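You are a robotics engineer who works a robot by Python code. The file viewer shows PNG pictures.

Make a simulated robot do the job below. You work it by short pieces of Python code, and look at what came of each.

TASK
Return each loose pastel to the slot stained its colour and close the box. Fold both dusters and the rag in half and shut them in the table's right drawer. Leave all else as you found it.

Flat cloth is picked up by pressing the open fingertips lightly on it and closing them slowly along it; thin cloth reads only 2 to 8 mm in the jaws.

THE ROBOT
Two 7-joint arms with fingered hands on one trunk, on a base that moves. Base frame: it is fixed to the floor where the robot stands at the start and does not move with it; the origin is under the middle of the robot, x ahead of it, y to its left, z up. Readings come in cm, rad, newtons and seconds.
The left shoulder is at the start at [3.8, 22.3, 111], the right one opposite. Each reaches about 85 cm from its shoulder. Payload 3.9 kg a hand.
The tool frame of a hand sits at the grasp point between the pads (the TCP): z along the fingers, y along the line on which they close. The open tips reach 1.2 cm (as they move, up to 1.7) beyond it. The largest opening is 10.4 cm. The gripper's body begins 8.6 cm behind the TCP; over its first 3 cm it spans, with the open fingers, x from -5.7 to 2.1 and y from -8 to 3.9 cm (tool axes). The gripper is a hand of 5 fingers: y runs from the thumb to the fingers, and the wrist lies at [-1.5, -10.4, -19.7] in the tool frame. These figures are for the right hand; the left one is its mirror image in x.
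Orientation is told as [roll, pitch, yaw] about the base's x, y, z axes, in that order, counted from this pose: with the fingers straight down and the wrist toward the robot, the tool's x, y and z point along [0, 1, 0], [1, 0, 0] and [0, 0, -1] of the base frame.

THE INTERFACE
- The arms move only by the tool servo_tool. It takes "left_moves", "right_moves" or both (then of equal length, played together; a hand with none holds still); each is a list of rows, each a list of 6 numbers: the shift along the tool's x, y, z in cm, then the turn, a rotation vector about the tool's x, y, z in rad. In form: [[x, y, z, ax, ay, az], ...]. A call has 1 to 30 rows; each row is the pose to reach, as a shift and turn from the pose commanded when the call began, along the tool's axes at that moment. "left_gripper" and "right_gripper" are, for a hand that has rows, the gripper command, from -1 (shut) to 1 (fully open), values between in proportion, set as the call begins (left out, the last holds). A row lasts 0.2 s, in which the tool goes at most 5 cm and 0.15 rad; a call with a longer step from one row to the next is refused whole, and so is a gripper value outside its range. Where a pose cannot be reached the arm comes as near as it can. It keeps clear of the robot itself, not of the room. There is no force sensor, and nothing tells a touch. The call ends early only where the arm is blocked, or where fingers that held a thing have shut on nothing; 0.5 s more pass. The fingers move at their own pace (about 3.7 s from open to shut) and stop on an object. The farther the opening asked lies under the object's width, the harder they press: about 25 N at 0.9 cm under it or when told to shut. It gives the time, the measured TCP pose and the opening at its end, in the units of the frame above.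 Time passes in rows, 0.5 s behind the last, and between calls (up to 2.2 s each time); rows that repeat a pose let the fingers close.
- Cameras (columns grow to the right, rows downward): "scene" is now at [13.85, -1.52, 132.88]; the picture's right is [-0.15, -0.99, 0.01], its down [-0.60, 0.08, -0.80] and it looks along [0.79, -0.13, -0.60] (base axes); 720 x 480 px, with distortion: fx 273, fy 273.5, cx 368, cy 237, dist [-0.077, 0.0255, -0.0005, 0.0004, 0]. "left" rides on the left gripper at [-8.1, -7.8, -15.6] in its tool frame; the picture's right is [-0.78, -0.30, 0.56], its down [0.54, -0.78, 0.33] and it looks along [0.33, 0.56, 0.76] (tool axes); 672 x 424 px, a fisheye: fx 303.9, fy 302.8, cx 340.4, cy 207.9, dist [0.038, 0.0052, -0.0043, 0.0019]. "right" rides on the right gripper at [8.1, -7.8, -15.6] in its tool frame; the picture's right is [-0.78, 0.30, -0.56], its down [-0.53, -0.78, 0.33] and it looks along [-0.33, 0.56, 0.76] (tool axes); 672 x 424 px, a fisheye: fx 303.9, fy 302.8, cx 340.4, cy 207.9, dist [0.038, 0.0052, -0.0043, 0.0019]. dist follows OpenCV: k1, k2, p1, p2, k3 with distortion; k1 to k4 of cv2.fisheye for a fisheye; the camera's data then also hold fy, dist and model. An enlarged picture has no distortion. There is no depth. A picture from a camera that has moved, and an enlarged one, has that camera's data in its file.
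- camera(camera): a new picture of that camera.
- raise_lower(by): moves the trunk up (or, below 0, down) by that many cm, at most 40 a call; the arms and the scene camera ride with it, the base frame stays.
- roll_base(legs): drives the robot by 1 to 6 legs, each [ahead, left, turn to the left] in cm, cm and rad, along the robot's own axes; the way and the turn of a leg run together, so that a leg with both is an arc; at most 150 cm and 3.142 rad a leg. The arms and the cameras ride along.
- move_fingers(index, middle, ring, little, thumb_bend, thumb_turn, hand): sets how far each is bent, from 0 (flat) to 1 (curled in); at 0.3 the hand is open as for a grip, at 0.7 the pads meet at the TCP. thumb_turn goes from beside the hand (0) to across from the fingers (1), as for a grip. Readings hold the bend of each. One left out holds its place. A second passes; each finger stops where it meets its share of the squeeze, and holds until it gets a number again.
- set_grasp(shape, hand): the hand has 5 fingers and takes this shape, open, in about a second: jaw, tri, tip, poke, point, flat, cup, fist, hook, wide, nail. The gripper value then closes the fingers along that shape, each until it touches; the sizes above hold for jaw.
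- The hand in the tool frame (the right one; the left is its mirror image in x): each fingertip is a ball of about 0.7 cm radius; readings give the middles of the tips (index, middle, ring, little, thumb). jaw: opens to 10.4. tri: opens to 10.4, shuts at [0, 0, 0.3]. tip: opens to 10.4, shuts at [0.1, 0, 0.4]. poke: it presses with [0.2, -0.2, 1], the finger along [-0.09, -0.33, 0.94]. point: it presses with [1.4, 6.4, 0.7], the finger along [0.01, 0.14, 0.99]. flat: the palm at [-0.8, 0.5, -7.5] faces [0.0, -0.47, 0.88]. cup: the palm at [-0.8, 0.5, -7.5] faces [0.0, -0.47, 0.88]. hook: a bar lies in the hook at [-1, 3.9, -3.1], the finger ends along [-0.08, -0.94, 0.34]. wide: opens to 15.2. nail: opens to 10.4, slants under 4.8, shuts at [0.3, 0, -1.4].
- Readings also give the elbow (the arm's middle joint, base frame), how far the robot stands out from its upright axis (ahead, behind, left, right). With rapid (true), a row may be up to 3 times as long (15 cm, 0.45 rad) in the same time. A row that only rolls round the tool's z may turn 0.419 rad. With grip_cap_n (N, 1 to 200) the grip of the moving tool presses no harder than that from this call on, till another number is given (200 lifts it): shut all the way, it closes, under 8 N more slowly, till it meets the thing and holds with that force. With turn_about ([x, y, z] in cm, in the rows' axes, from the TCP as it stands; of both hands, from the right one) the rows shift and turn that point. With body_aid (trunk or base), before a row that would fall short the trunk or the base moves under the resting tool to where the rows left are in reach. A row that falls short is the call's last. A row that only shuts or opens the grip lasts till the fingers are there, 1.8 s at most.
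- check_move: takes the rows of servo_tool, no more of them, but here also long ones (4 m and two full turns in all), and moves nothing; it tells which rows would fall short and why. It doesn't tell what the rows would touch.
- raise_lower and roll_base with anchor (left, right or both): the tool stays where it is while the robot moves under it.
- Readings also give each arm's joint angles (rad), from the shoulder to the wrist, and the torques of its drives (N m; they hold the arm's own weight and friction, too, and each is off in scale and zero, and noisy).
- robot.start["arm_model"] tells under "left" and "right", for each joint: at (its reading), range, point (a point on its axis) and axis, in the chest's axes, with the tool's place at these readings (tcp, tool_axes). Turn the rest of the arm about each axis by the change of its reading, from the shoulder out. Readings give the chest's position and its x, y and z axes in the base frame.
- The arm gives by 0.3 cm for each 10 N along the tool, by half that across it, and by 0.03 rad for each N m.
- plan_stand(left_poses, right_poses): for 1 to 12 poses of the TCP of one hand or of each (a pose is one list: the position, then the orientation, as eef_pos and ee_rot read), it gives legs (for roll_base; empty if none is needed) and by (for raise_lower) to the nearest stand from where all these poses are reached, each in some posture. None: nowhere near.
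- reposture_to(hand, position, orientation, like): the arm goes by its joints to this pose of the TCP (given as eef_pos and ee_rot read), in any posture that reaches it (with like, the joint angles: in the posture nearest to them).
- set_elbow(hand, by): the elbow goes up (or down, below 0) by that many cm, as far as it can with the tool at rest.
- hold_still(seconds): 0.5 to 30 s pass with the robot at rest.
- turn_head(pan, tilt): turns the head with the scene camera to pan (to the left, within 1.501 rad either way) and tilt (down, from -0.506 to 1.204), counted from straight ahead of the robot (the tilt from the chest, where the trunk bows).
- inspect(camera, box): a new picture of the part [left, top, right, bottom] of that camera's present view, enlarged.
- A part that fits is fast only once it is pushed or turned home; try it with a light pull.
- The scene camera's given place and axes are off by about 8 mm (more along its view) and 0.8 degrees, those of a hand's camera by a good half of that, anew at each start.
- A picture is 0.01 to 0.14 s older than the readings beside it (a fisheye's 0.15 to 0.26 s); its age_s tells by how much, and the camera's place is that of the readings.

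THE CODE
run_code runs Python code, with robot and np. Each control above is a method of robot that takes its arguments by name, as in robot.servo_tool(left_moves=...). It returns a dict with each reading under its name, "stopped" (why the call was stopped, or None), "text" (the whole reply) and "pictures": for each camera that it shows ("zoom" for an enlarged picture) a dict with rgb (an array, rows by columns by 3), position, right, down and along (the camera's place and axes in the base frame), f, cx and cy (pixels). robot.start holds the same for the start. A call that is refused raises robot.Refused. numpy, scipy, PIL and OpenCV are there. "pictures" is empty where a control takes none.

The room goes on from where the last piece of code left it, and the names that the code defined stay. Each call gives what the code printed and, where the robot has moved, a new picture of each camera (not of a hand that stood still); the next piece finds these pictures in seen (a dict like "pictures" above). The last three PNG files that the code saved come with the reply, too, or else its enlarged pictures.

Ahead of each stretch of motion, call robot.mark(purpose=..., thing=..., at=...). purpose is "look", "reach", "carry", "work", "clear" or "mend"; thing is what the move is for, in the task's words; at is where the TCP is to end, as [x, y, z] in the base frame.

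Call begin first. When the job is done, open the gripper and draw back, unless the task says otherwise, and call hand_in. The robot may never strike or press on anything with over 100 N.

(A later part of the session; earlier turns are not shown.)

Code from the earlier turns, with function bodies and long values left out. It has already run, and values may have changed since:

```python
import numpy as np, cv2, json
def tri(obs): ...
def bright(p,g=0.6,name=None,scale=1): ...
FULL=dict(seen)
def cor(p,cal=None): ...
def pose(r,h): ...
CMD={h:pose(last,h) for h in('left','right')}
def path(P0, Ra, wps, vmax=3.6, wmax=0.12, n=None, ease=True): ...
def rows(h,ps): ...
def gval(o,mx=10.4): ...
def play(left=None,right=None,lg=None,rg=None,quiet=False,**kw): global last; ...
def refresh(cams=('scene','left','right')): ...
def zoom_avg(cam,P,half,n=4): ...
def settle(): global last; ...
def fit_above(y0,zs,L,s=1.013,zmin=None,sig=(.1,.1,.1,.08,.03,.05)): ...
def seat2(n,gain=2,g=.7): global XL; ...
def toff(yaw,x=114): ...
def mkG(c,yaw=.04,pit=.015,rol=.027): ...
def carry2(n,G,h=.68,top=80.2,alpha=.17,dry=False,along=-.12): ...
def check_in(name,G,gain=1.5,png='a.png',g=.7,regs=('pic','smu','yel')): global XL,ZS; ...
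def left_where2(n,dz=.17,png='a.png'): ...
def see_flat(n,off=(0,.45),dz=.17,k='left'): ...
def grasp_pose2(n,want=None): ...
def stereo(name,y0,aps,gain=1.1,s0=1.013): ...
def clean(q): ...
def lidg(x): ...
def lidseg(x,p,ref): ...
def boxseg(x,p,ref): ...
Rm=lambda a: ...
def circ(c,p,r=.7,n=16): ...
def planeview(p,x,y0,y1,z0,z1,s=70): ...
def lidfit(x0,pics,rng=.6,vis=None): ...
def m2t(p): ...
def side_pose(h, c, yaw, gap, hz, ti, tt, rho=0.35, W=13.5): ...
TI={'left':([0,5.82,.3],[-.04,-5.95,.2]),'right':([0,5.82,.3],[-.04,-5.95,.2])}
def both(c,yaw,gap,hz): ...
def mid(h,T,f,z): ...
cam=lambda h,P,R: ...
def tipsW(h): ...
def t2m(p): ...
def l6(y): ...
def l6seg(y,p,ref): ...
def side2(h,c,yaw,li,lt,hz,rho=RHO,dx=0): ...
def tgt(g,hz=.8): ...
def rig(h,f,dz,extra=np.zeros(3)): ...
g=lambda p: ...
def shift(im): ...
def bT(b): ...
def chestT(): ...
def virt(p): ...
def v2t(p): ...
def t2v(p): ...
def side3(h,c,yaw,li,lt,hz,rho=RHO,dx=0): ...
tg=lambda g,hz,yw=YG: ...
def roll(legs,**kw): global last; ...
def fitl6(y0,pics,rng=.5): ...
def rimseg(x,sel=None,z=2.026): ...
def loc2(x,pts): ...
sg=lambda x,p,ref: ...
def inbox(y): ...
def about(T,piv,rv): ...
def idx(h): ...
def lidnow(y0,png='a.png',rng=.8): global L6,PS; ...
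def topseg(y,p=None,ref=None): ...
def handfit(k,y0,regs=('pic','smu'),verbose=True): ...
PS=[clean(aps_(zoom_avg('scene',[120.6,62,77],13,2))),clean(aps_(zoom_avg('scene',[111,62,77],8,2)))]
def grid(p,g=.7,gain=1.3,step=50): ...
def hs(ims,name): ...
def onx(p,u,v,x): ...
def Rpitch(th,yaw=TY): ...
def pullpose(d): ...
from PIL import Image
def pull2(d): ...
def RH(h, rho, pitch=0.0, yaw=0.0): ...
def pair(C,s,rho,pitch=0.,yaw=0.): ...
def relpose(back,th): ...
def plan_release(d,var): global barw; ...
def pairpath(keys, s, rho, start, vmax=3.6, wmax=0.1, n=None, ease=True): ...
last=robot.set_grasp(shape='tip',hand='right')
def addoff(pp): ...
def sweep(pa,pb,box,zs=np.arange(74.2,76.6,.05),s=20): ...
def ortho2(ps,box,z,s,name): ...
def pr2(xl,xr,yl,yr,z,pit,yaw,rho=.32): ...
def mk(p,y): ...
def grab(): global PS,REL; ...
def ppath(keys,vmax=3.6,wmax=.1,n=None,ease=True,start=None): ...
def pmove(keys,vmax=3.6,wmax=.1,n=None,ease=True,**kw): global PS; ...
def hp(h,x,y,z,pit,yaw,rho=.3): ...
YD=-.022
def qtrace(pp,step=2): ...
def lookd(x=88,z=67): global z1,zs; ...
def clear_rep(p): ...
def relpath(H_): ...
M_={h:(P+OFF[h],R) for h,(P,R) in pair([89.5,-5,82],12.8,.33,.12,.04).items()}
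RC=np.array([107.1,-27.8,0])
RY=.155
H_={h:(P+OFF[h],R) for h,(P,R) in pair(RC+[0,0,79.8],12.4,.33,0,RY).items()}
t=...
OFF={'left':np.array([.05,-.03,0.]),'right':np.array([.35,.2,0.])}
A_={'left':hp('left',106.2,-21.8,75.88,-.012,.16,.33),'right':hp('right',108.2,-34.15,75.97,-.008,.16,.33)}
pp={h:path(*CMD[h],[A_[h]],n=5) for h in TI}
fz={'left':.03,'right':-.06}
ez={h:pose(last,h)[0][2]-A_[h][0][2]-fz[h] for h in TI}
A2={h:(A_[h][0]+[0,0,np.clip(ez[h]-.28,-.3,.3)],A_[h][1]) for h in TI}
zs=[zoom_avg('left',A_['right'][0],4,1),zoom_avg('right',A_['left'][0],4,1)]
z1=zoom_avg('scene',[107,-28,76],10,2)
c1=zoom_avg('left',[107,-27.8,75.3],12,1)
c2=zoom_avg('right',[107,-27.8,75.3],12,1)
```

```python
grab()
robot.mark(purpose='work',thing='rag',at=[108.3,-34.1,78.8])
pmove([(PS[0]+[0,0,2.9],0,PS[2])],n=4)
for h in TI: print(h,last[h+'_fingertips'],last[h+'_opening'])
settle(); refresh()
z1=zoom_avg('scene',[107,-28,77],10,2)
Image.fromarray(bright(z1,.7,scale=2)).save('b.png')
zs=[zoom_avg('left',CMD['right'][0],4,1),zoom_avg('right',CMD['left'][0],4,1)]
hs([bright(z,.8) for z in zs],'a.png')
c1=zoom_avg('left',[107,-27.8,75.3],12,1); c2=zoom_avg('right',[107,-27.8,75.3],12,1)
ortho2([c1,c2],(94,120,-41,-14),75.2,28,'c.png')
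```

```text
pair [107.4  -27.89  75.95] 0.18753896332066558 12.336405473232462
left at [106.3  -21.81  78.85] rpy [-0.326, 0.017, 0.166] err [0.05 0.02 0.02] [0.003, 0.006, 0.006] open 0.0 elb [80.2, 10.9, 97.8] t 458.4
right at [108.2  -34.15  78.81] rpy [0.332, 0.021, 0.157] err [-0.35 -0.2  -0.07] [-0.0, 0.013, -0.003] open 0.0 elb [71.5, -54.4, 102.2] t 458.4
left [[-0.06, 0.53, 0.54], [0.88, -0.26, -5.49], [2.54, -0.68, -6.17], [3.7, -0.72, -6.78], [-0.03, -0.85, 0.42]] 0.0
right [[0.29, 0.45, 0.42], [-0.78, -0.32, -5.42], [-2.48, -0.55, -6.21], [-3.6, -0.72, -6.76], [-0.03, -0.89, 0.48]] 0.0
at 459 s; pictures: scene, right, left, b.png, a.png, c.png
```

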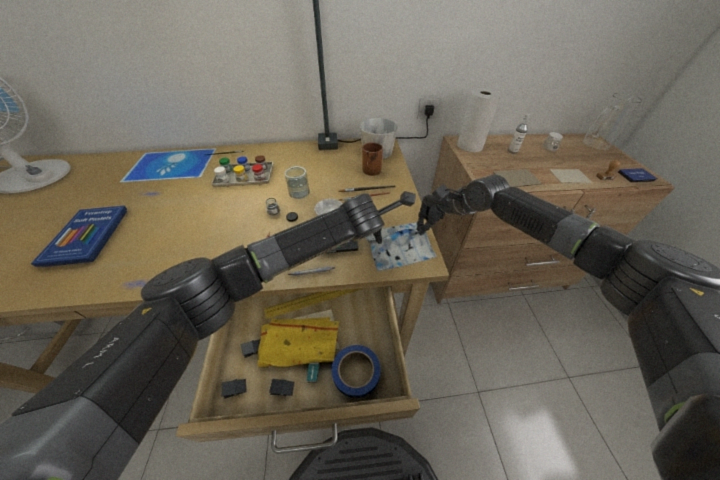

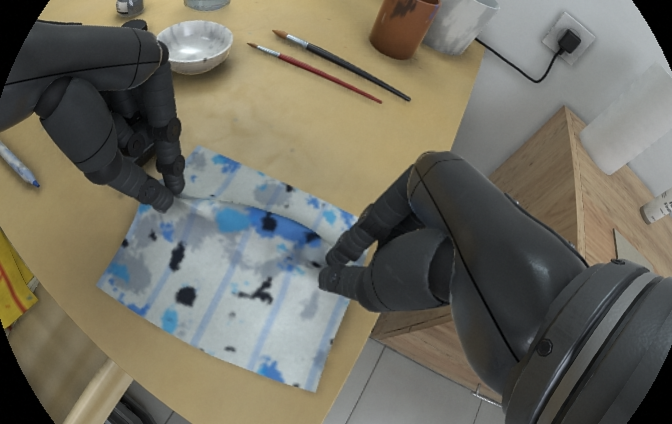

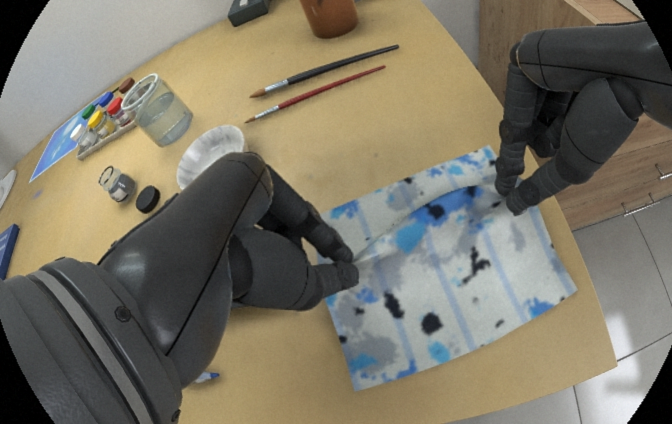

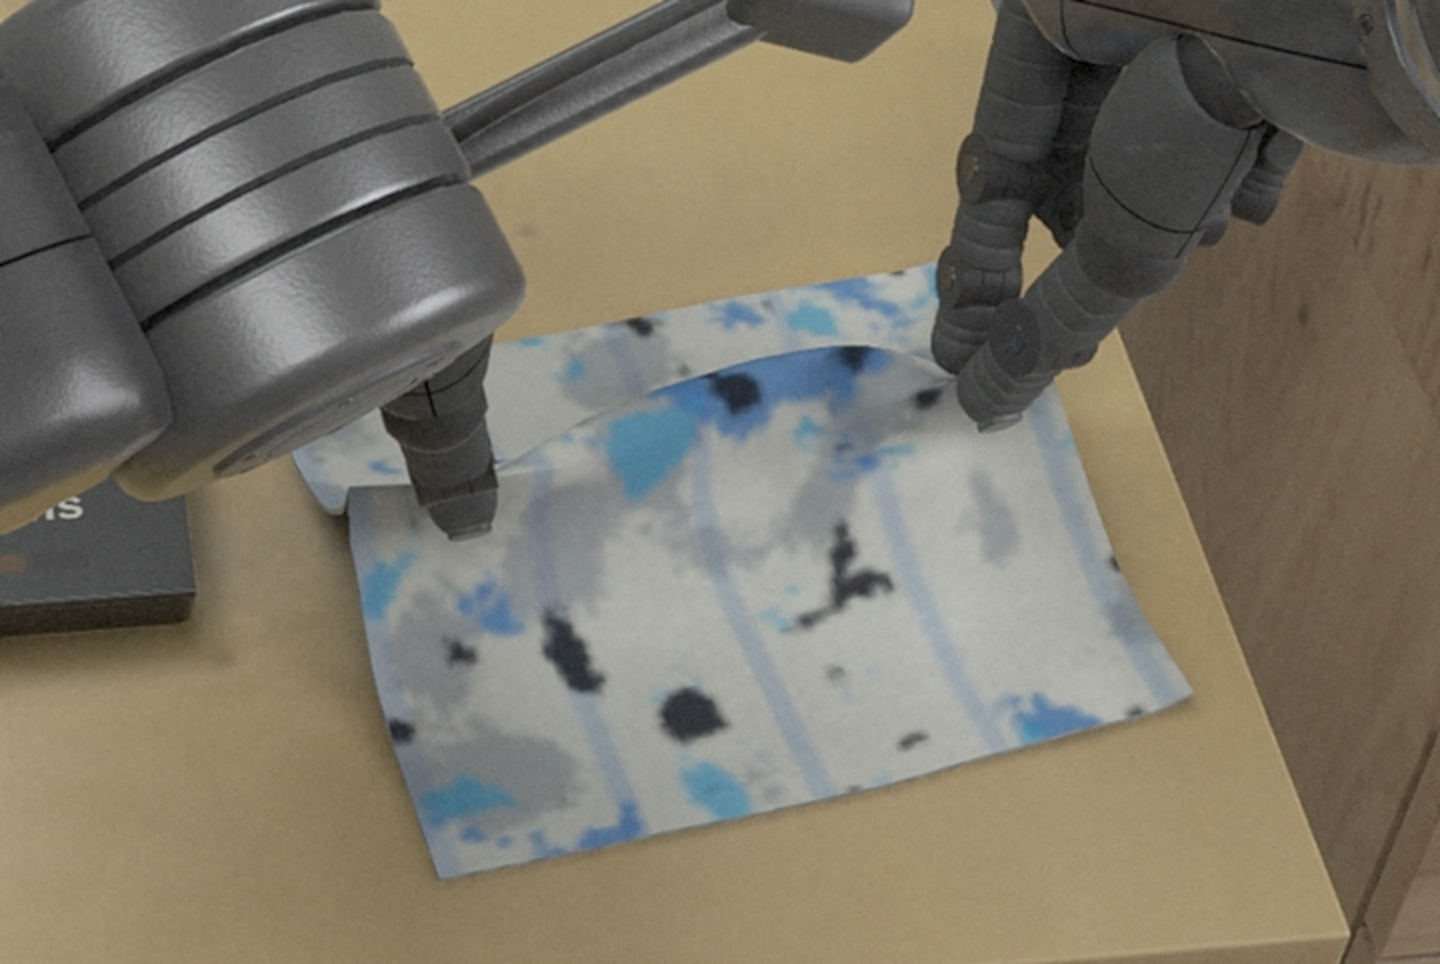

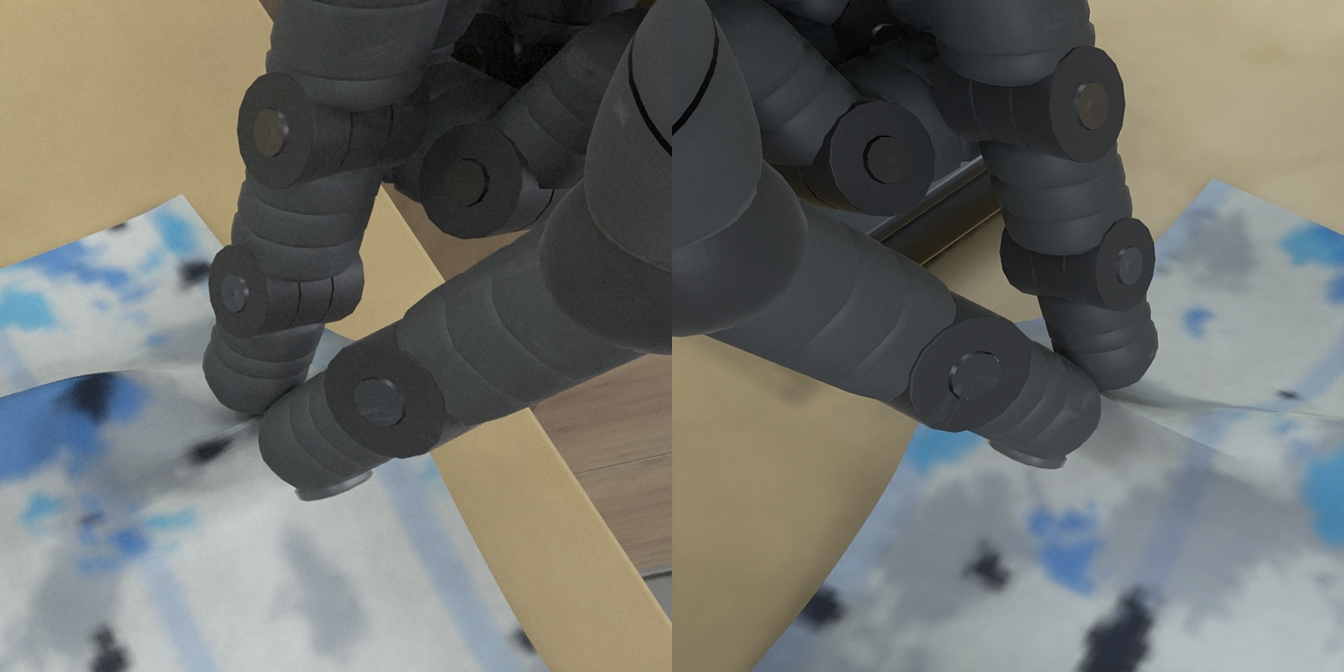

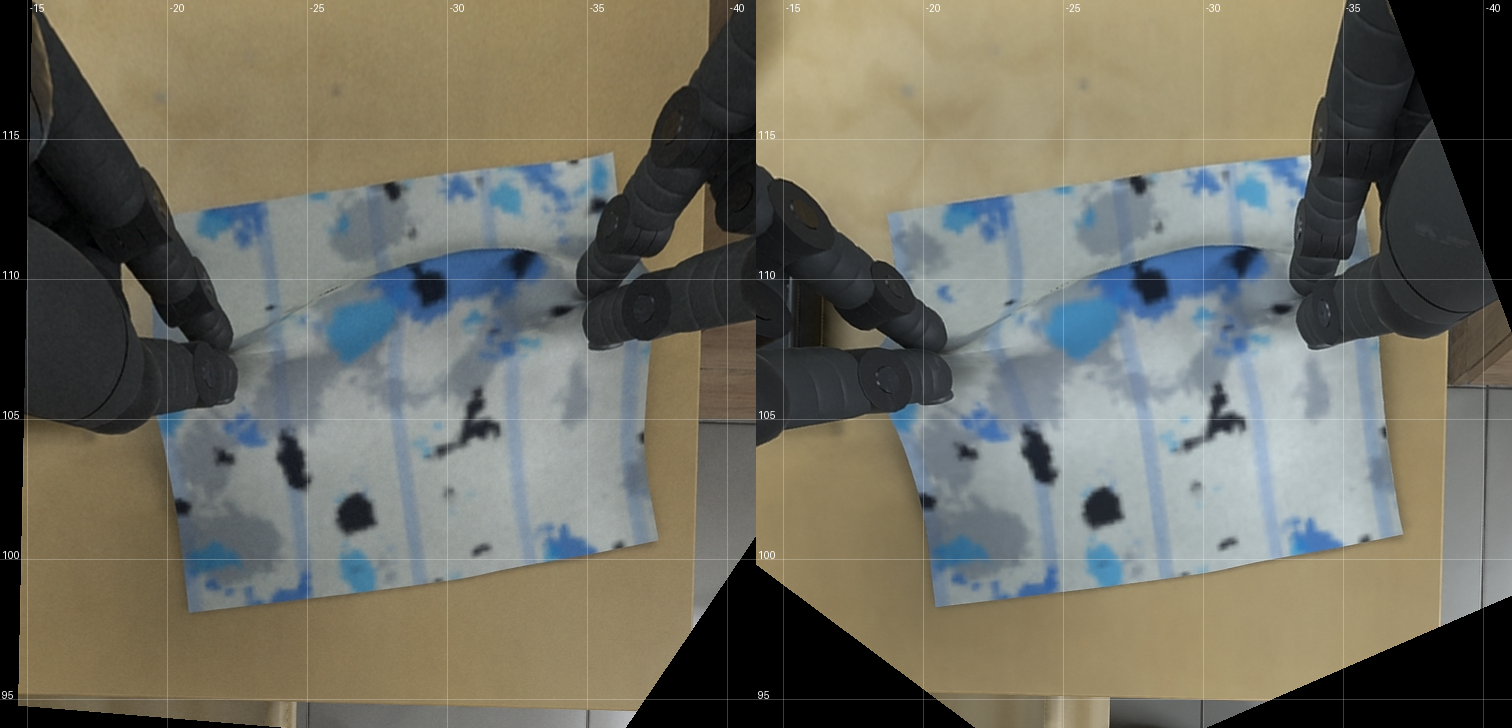

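```python
YL=.7
keys=[([106.6,-27.7,83],0,.18),([102,-24.5,87.3],0,.14),([93.5,-12,86.3],.03,.04),([90.4,-1.3,82.3],.08,YD),([90.2,YL,79.5],.1,YD)]
pp=ppath(keys,n=22); print(np.linalg.norm(np.diff([q[0] for q in pp['left']],axis=0),axis=1).round(1))
t=robot.check_move(left_moves=rows('left',pp['left']),right_moves=rows('right',pp['right']))['text'].split('left fing')[0]; print(t); qtrace(pp); clear_rep({h:pp[h][8:] for h in TI})
if t.startswith('every'):
    robot.mark(purpose='carry',thing='rag',at=[90,-5.5,79.5])
    pmove(keys,n=22)
    for h in TI: print(h,last[h+'_fingertips'],last[h+'_opening'])
    settle(); refresh(); C_=PS[0]
    z1=zoom_avg('scene',C_-[0,0,8],12,2); Image.fromarray(bright(z1,.7,scale=2)).save('b.png')
    zs=[zoom_avg('left',C_-[0,0,8],10,1),zoom_avg('right',C_-[0,0,8],10,1)]
    hs([bright(z,.8) for z in zs],'a.png')
```

```text
[1.  1.2 1.3 1.5 2.1 2.3 2.  2.4 2.8 3.1 3.  2.7 2.6 2.7 2.5 2.1 1.7 1.3 1.1 0.9 0.7]
every row is in reach

left q4 max 2.24 q6 min -1.41 q2 0.07 1.17 err 0.0 max dq 0.11
right q4 max 2.09 q6 min -1.4 q2 0.34 0.89 err 0.0 max dq 0.15
edge clearance 5.33 front clearance 17.21
left at [90.22  6.74 79.57] rpy [-0.333, -0.082, -0.045] err [-0.12 -0.13  0.09] [-0.005, 0.006, 0.004] open 0.0 elb [63.1, 40.5, 102.1] t 464.5
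right at [89.86 -5.58 79.63] rpy [0.332, -0.086, -0.051] err [-0.2  -0.11  0.11] [-0.0, 0.006, -0.001] open 0.0 elb [76.3, -43.2, 97.19] t 464.5
left [[-0.06, 0.53, 0.54], [0.88, -0.26, -5.49], [2.54, -0.68, -6.17], [3.7, -0.72, -6.78], [-0.03, -0.85, 0.42]] 0.0
right [[0.29, 0.45, 0.42], [-0.78, -0.32, -5.42], [-2.48, -0.55, -6.21], [-3.6, -0.72, -6.76], [-0.03, -0.89, 0.48]] 0.0
at 465 s; pictures: scene, right, left, b.png, a.png
```

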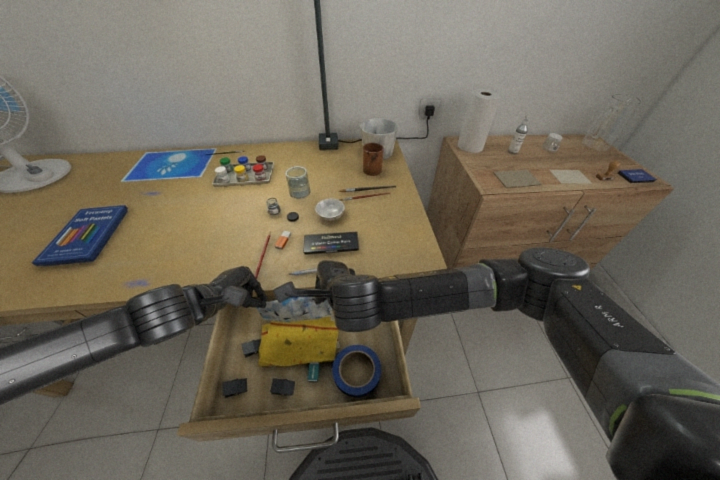

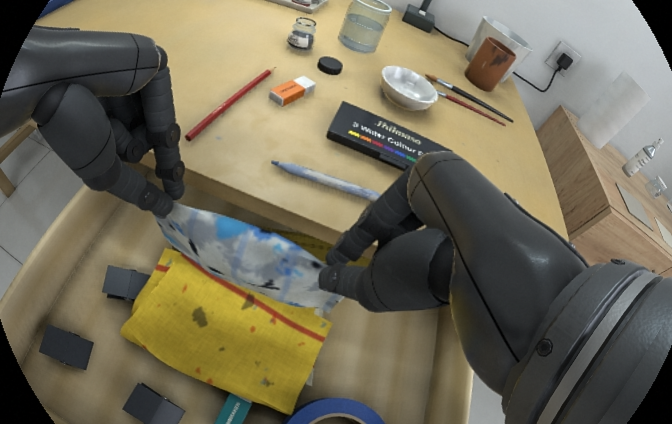

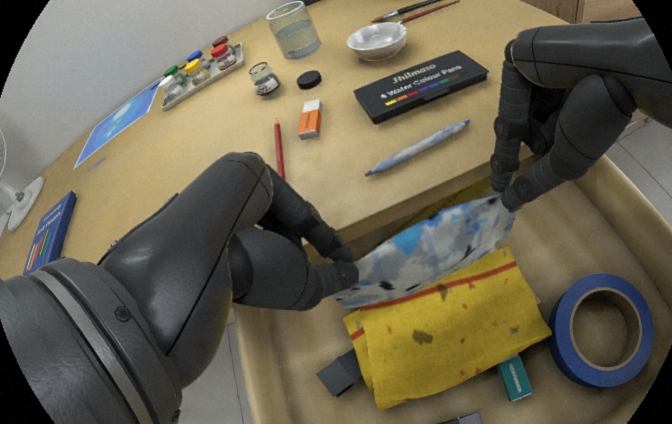

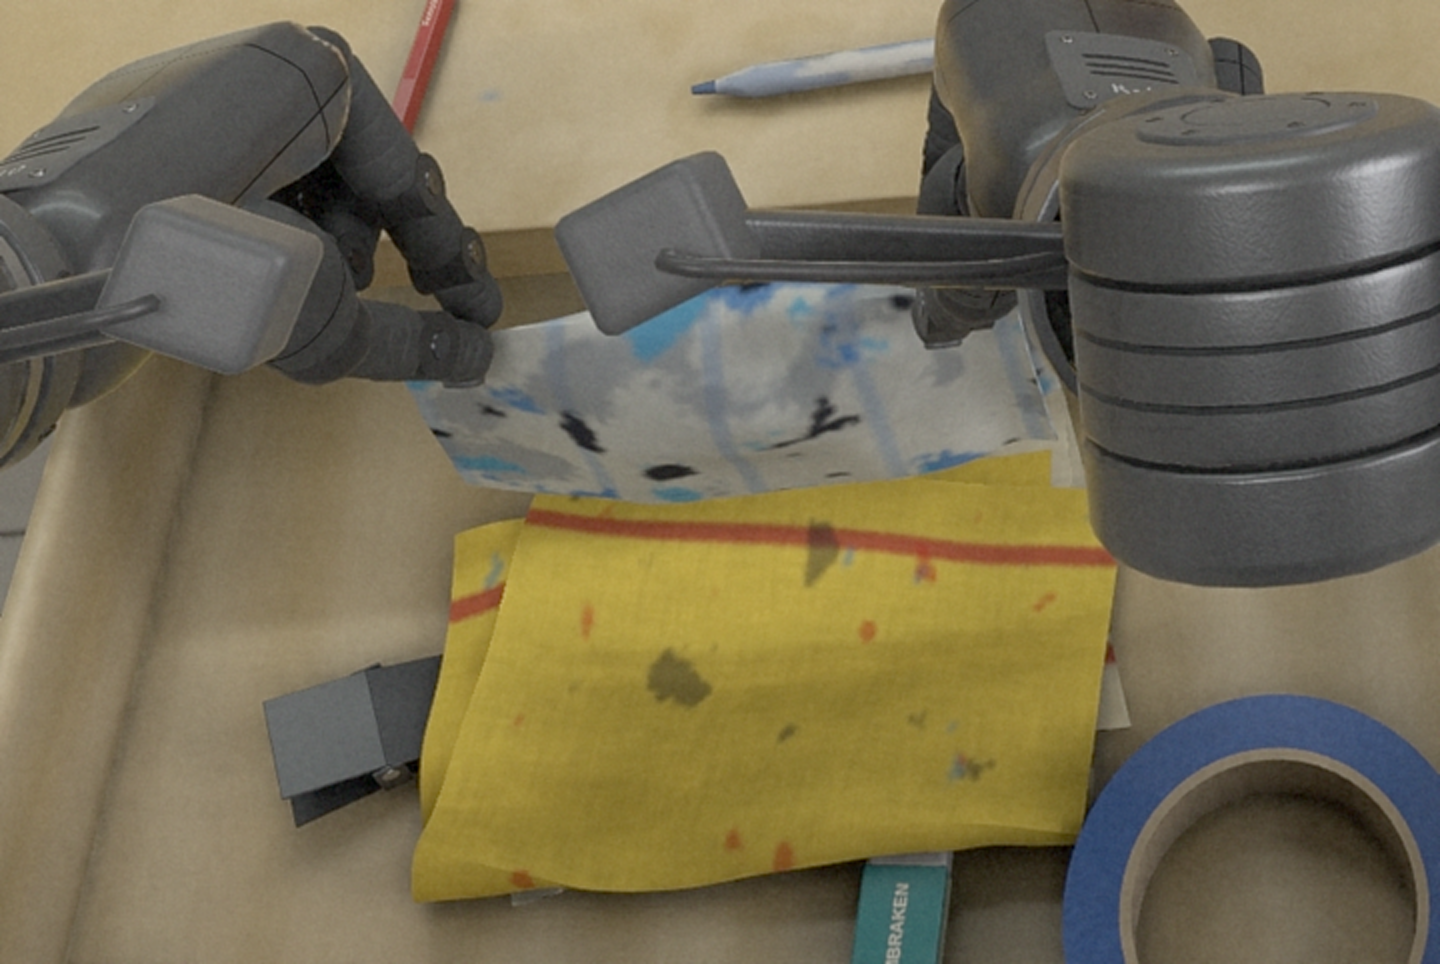

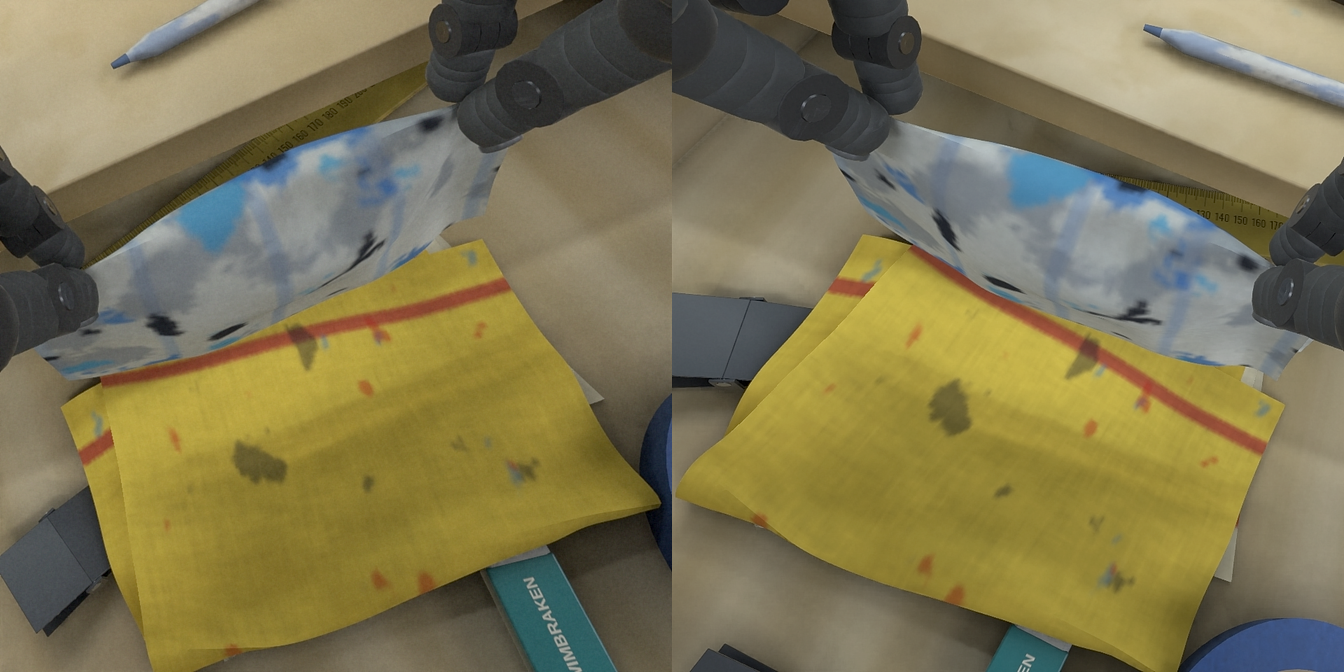

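```python
sc_=cor(z1); zl_,zr2=cor(zs[0]),cor(zs[1])
print('near-left',tri([(sc_,466/2,486/2),(zl_,67,378)]))
print('near-right',tri([(sc_,1056/2,440/2),(zl_,480,217),(zr2,1279-672,377)]))
print('black spot low',tri([(sc_,670/2,472/2),(zl_,228,332),(zr2,1005-672,285)]))
print('yellow grey big',tri([(sc_,678/2,678/2),(zl_,260,462),(zr2,951-672,408)]))
print('yellow red',tri([(sc_,867/2,631/2),(zl_,366,388),(zr2,1091-672,428)]))
print('yellow grey on stripe',tri([(sc_,820/2,550/2),(zl_,304,345),(zr2,1084-672,356)]))
print('yellow front red',tri([(sc_,733/2,841/2),(zl_,380,579),(zr2,926-672,565)]))
print('yellow right spot',tri([(sc_,965/2,768/2),(zl_,520,471),(zr2,1112-672,577)]))
print('yellow left red',tri([(sc_,587/2,621/2),(zl_,174,438),(zr2,915-672,335)]))
```

```text
near-left (array([91.16,  8.87, 69.25]), [0.15, 0.15])
near-right (array([90.13, -7.78, 69.73]), [0.18, 0.31, 0.25])
black spot low (array([89.13,  2.62, 72.5 ]), [0.3, 0.21, 0.24])
yellow grey big (array([86.2 ,  3.47, 66.2 ]), [0.31, 0.17, 0.28])
yellow red (array([87.31, -1.68, 65.04]), [0.27, 0.22, 0.28])
yellow grey on stripe (array([89.7 , -0.32, 65.62]), [0.31, 0.25, 0.34])
yellow front red (array([81.42,  1.65, 66.51]), [0.28, 0.16, 0.28])
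yellow right spot (array([82.66, -4.49, 65.94]), [0.29, 0.22, 0.31])
yellow left red (array([88.26,  6.13, 66.14]), [0.28, 0.16, 0.24])
at 465 s; pictures: none, as the robot has not moved
```

```python
keys=[([90.1,YL,76.3],.1,YD),([87.8,YL,74.8],.16,YD),([86.6,YL,73.0],.22,YD),([84.0,YL,70.3],.33,YD),([82.0,YL,68.6],.42,YD)]
pp=ppath(keys,n=15); print(np.linalg.norm(np.diff([q[0] for q in pp['left']],axis=0),axis=1).round(1))
t=robot.check_move(left_moves=rows('left',pp['left']),right_moves=rows('right',pp['right']))['text'].split('left fing')[0]; print(t); qtrace(pp); clear_rep(pp)
if t.startswith('every'):
    robot.mark(purpose='carry',thing='rag',at=[81.9,-5.5,68.6])
    pmove(keys,n=15)
    for h in TI: print(h,last[h+'_fingertips'],last[h+'_opening'])
    settle(); lookd(86); ortho2([zs[0],zs[1],z1],(76,99,-12,12),66.5,22,'c.png')
```

```text
[0.8 0.9 0.9 0.9 1.5 1.3 1.3 1.4 1.3 1.1 0.9 0.7 0.5 0.3]
every row is in reach

left q4 max 2.2 q6 min -0.84 q2 1.11 1.15 err 0.0 max dq 0.15
right q4 max 1.97 q6 min -1.47 q2 0.3 0.34 err 0.0 max dq 0.09
edge clearance 3.26 front clearance 2.42
left at [82.02  6.76 68.6 ] rpy [-0.321, -0.403, -0.047] err [-0.13 -0.11  0.02] [-0.003, 0.005, 0.004] open 0.0 elb [55.6, 40.0, 95.3] t 469.3
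right at [81.61 -5.62 68.81] rpy [0.344, -0.405, -0.059] err [-0.24 -0.15  0.19] [0.002, 0.007, -0.006] open 0.0 elb [70.4, -41.7, 88.3] t 469.3
left [[-0.06, 0.53, 0.54], [0.88, -0.26, -5.49], [2.54, -0.68, -6.17], [3.7, -0.72, -6.78], [-0.03, -0.85, 0.42]] 0.0
right [[0.29, 0.45, 0.42], [-0.78, -0.32, -5.42], [-2.48, -0.55, -6.21], [-3.6, -0.72, -6.76], [0.02, -1.02, 0.51]] 0.0
at 470 s; pictures: scene, right, left, b.png, a.png, c.png
```

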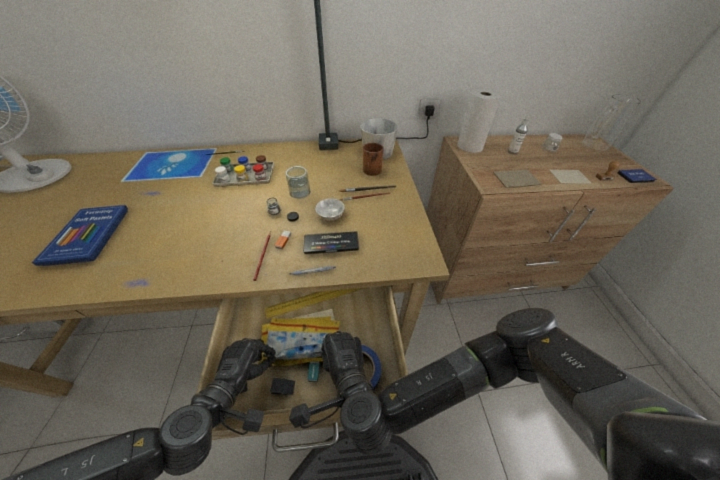

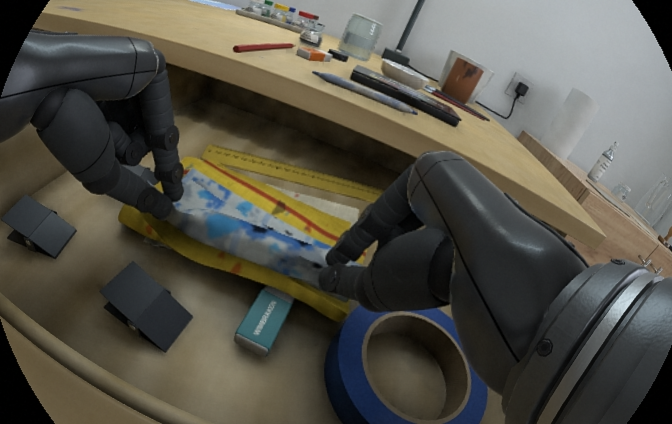

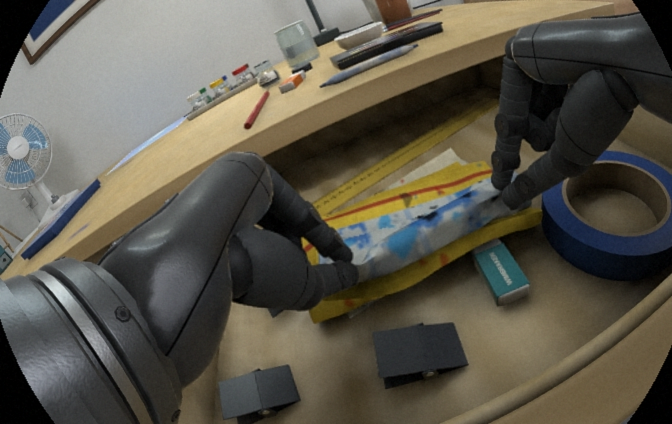

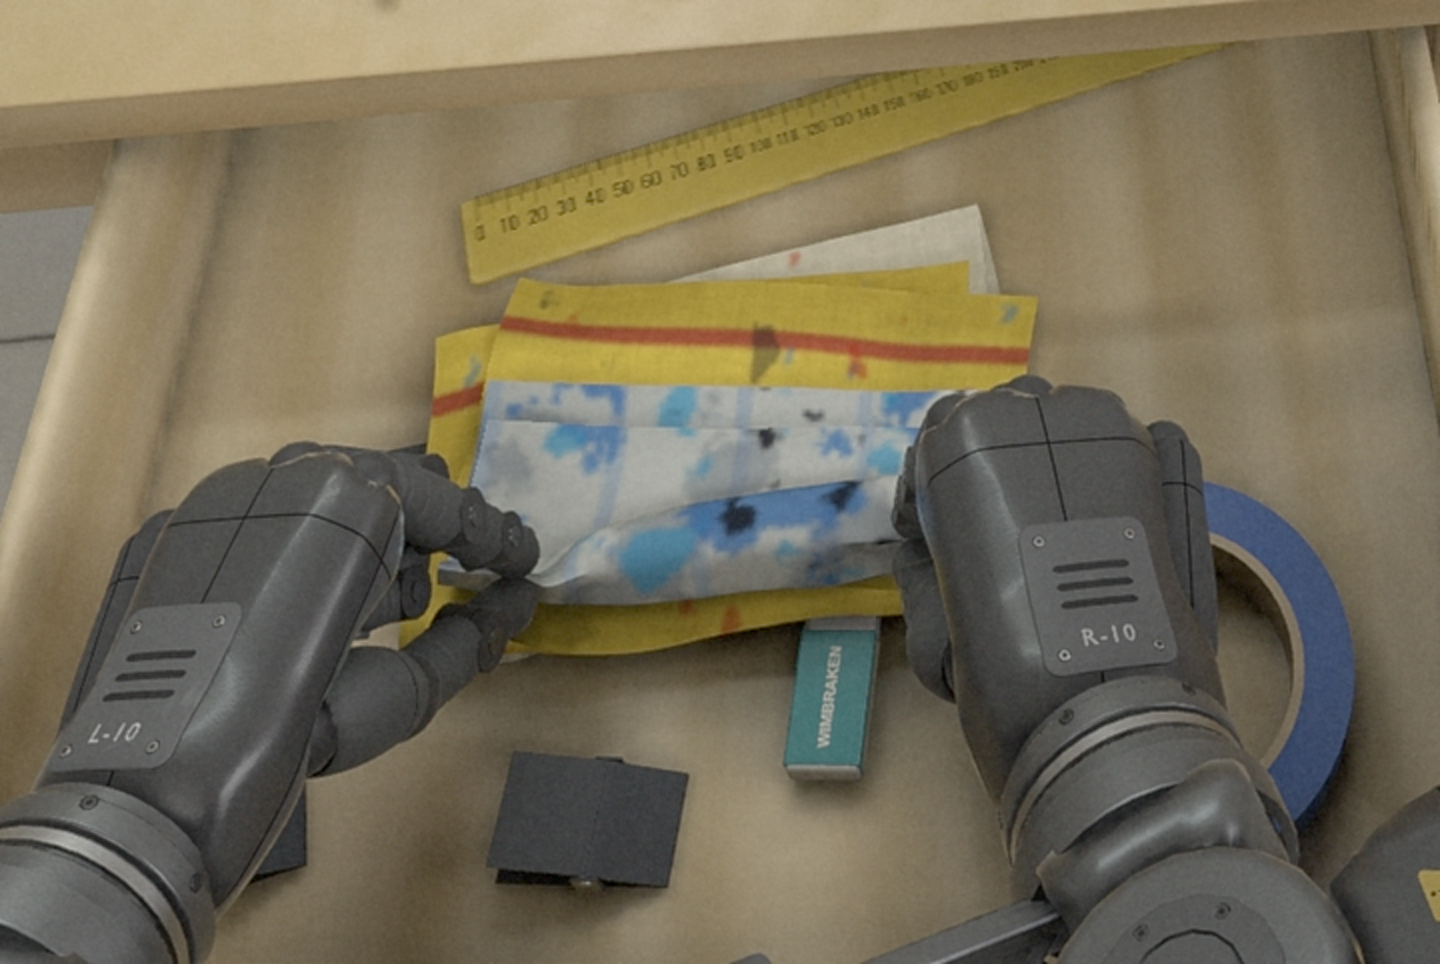

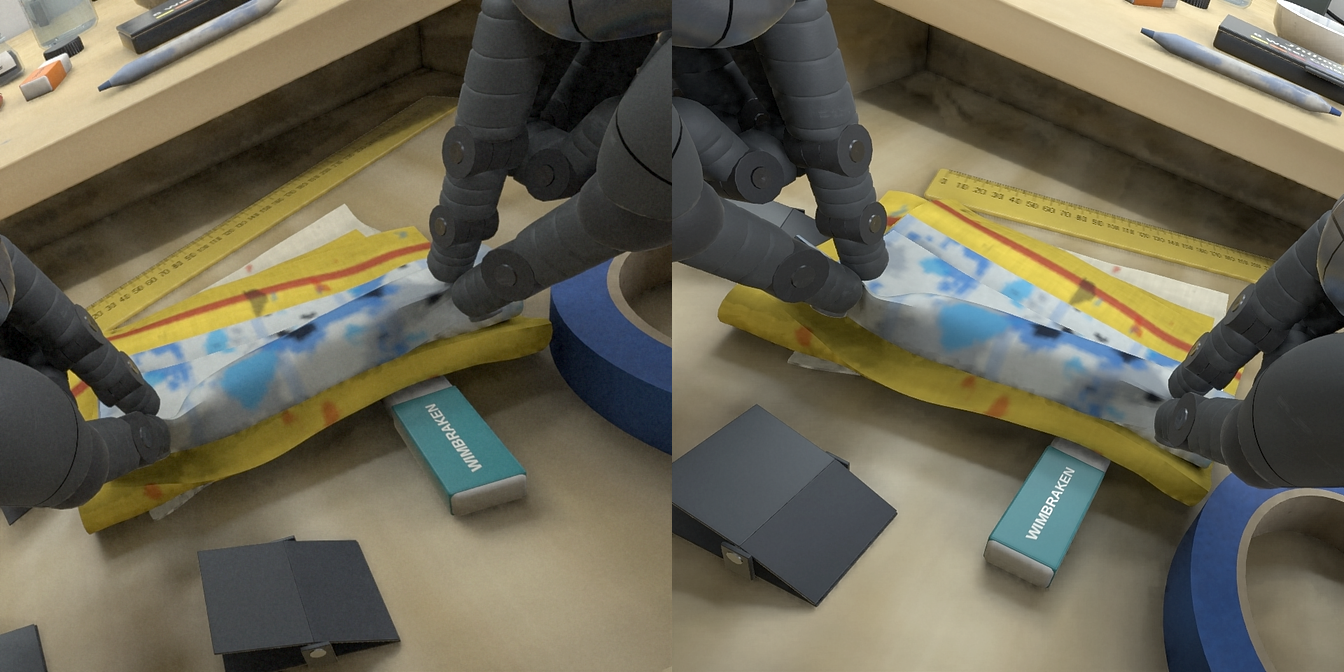

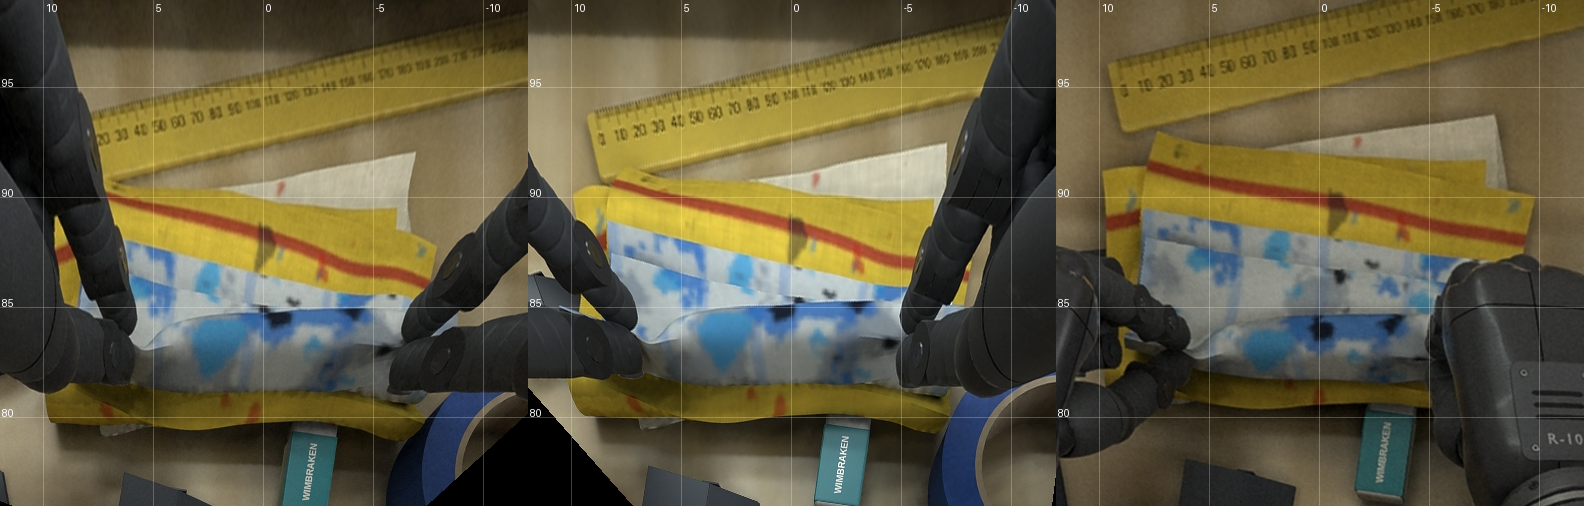

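```python
import inspect as _i
lookd(85)
Image.fromarray(FULL['scene']['rgb']).save('c.png')
```

```text
at 470 s; pictures: b.png, a.png, c.png
```

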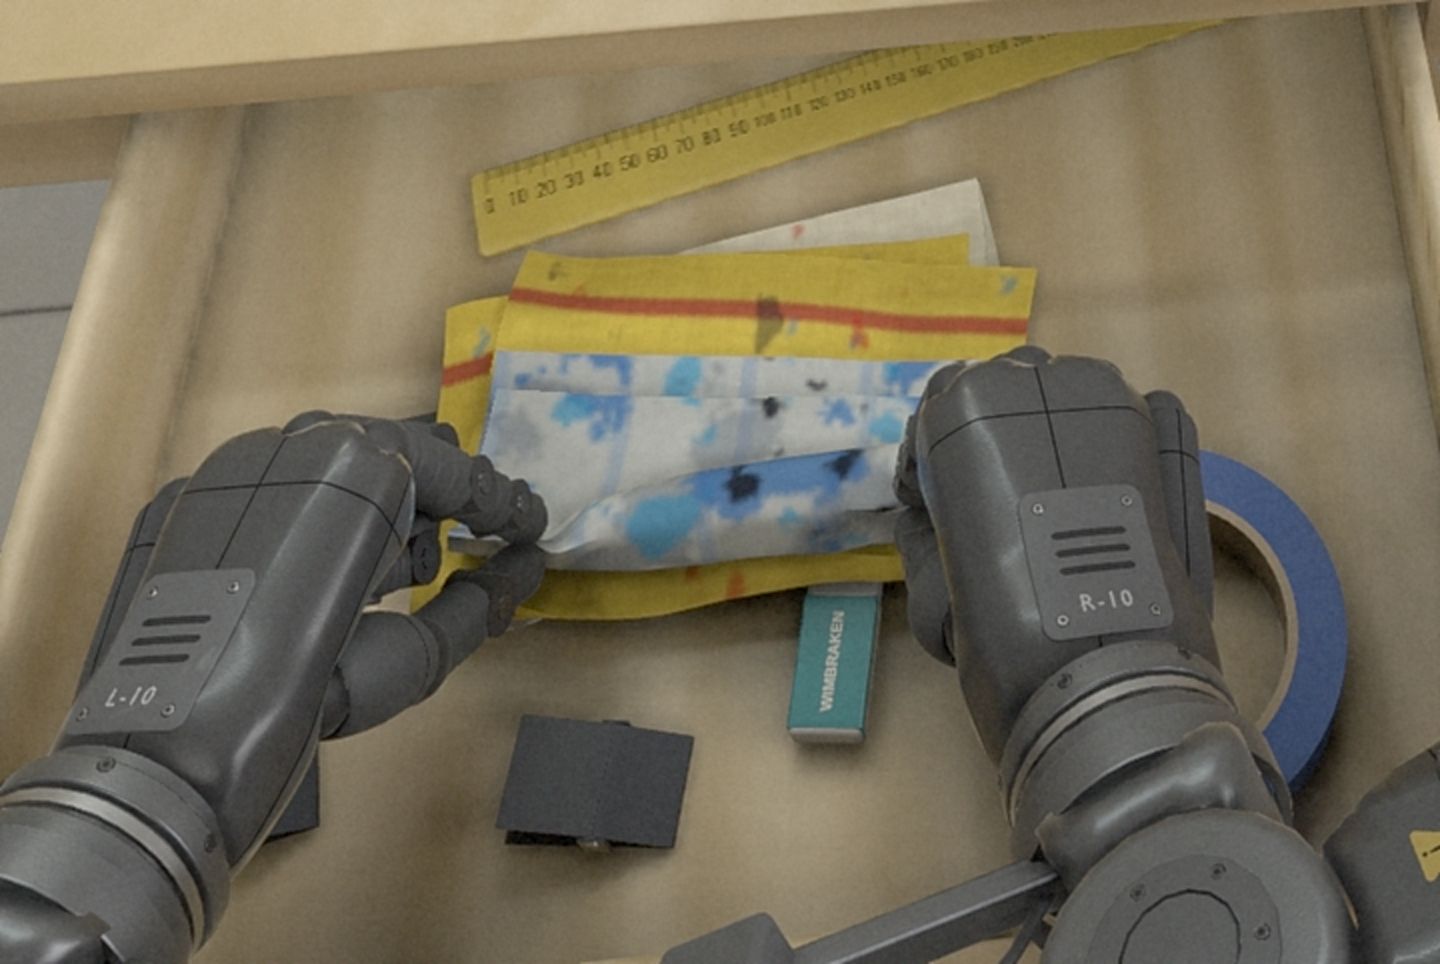

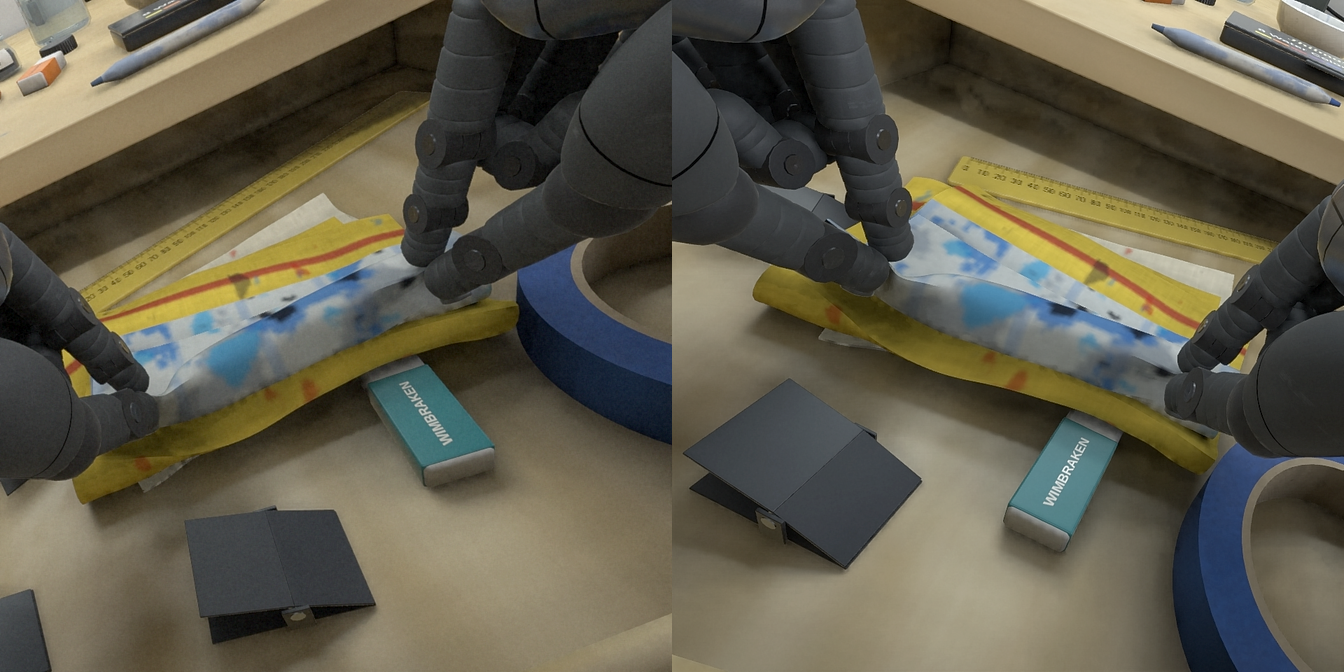

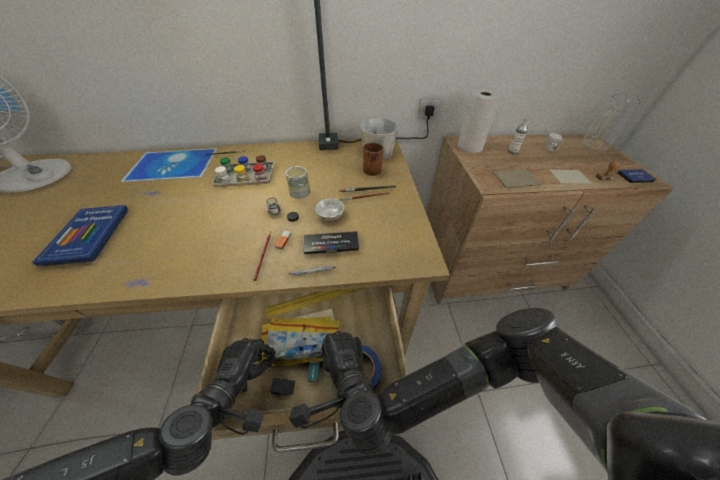

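```python
print(PS)
robot.mark(purpose='carry',thing='rag',at=[80.7,6.8,68.5])
C=PS[0]+np.array([-1.3,0,-0.1])
pmove([(C,0.48,YD)],n=3)
lookd(85)
```

```text
(array([82. ,  0.7, 68.6]), 0.42, -0.022)
left at [80.68  6.75 68.55] rpy [-0.321, -0.468, -0.045] err [-0.17 -0.12  0.07] [-0.005, 0.0, 0.005] open 0.0 elb [54.4, 40.0, 94.9] t 470.8
right at [80.25 -5.57 68.75] rpy [0.34, -0.459, -0.058] err [-0.3  -0.1   0.23] [-0.003, 0.013, -0.007] open 0.0 elb [69.9, -41.1, 87.7] t 470.8
at 471 s; pictures: scene, right, left, b.png, a.png
```

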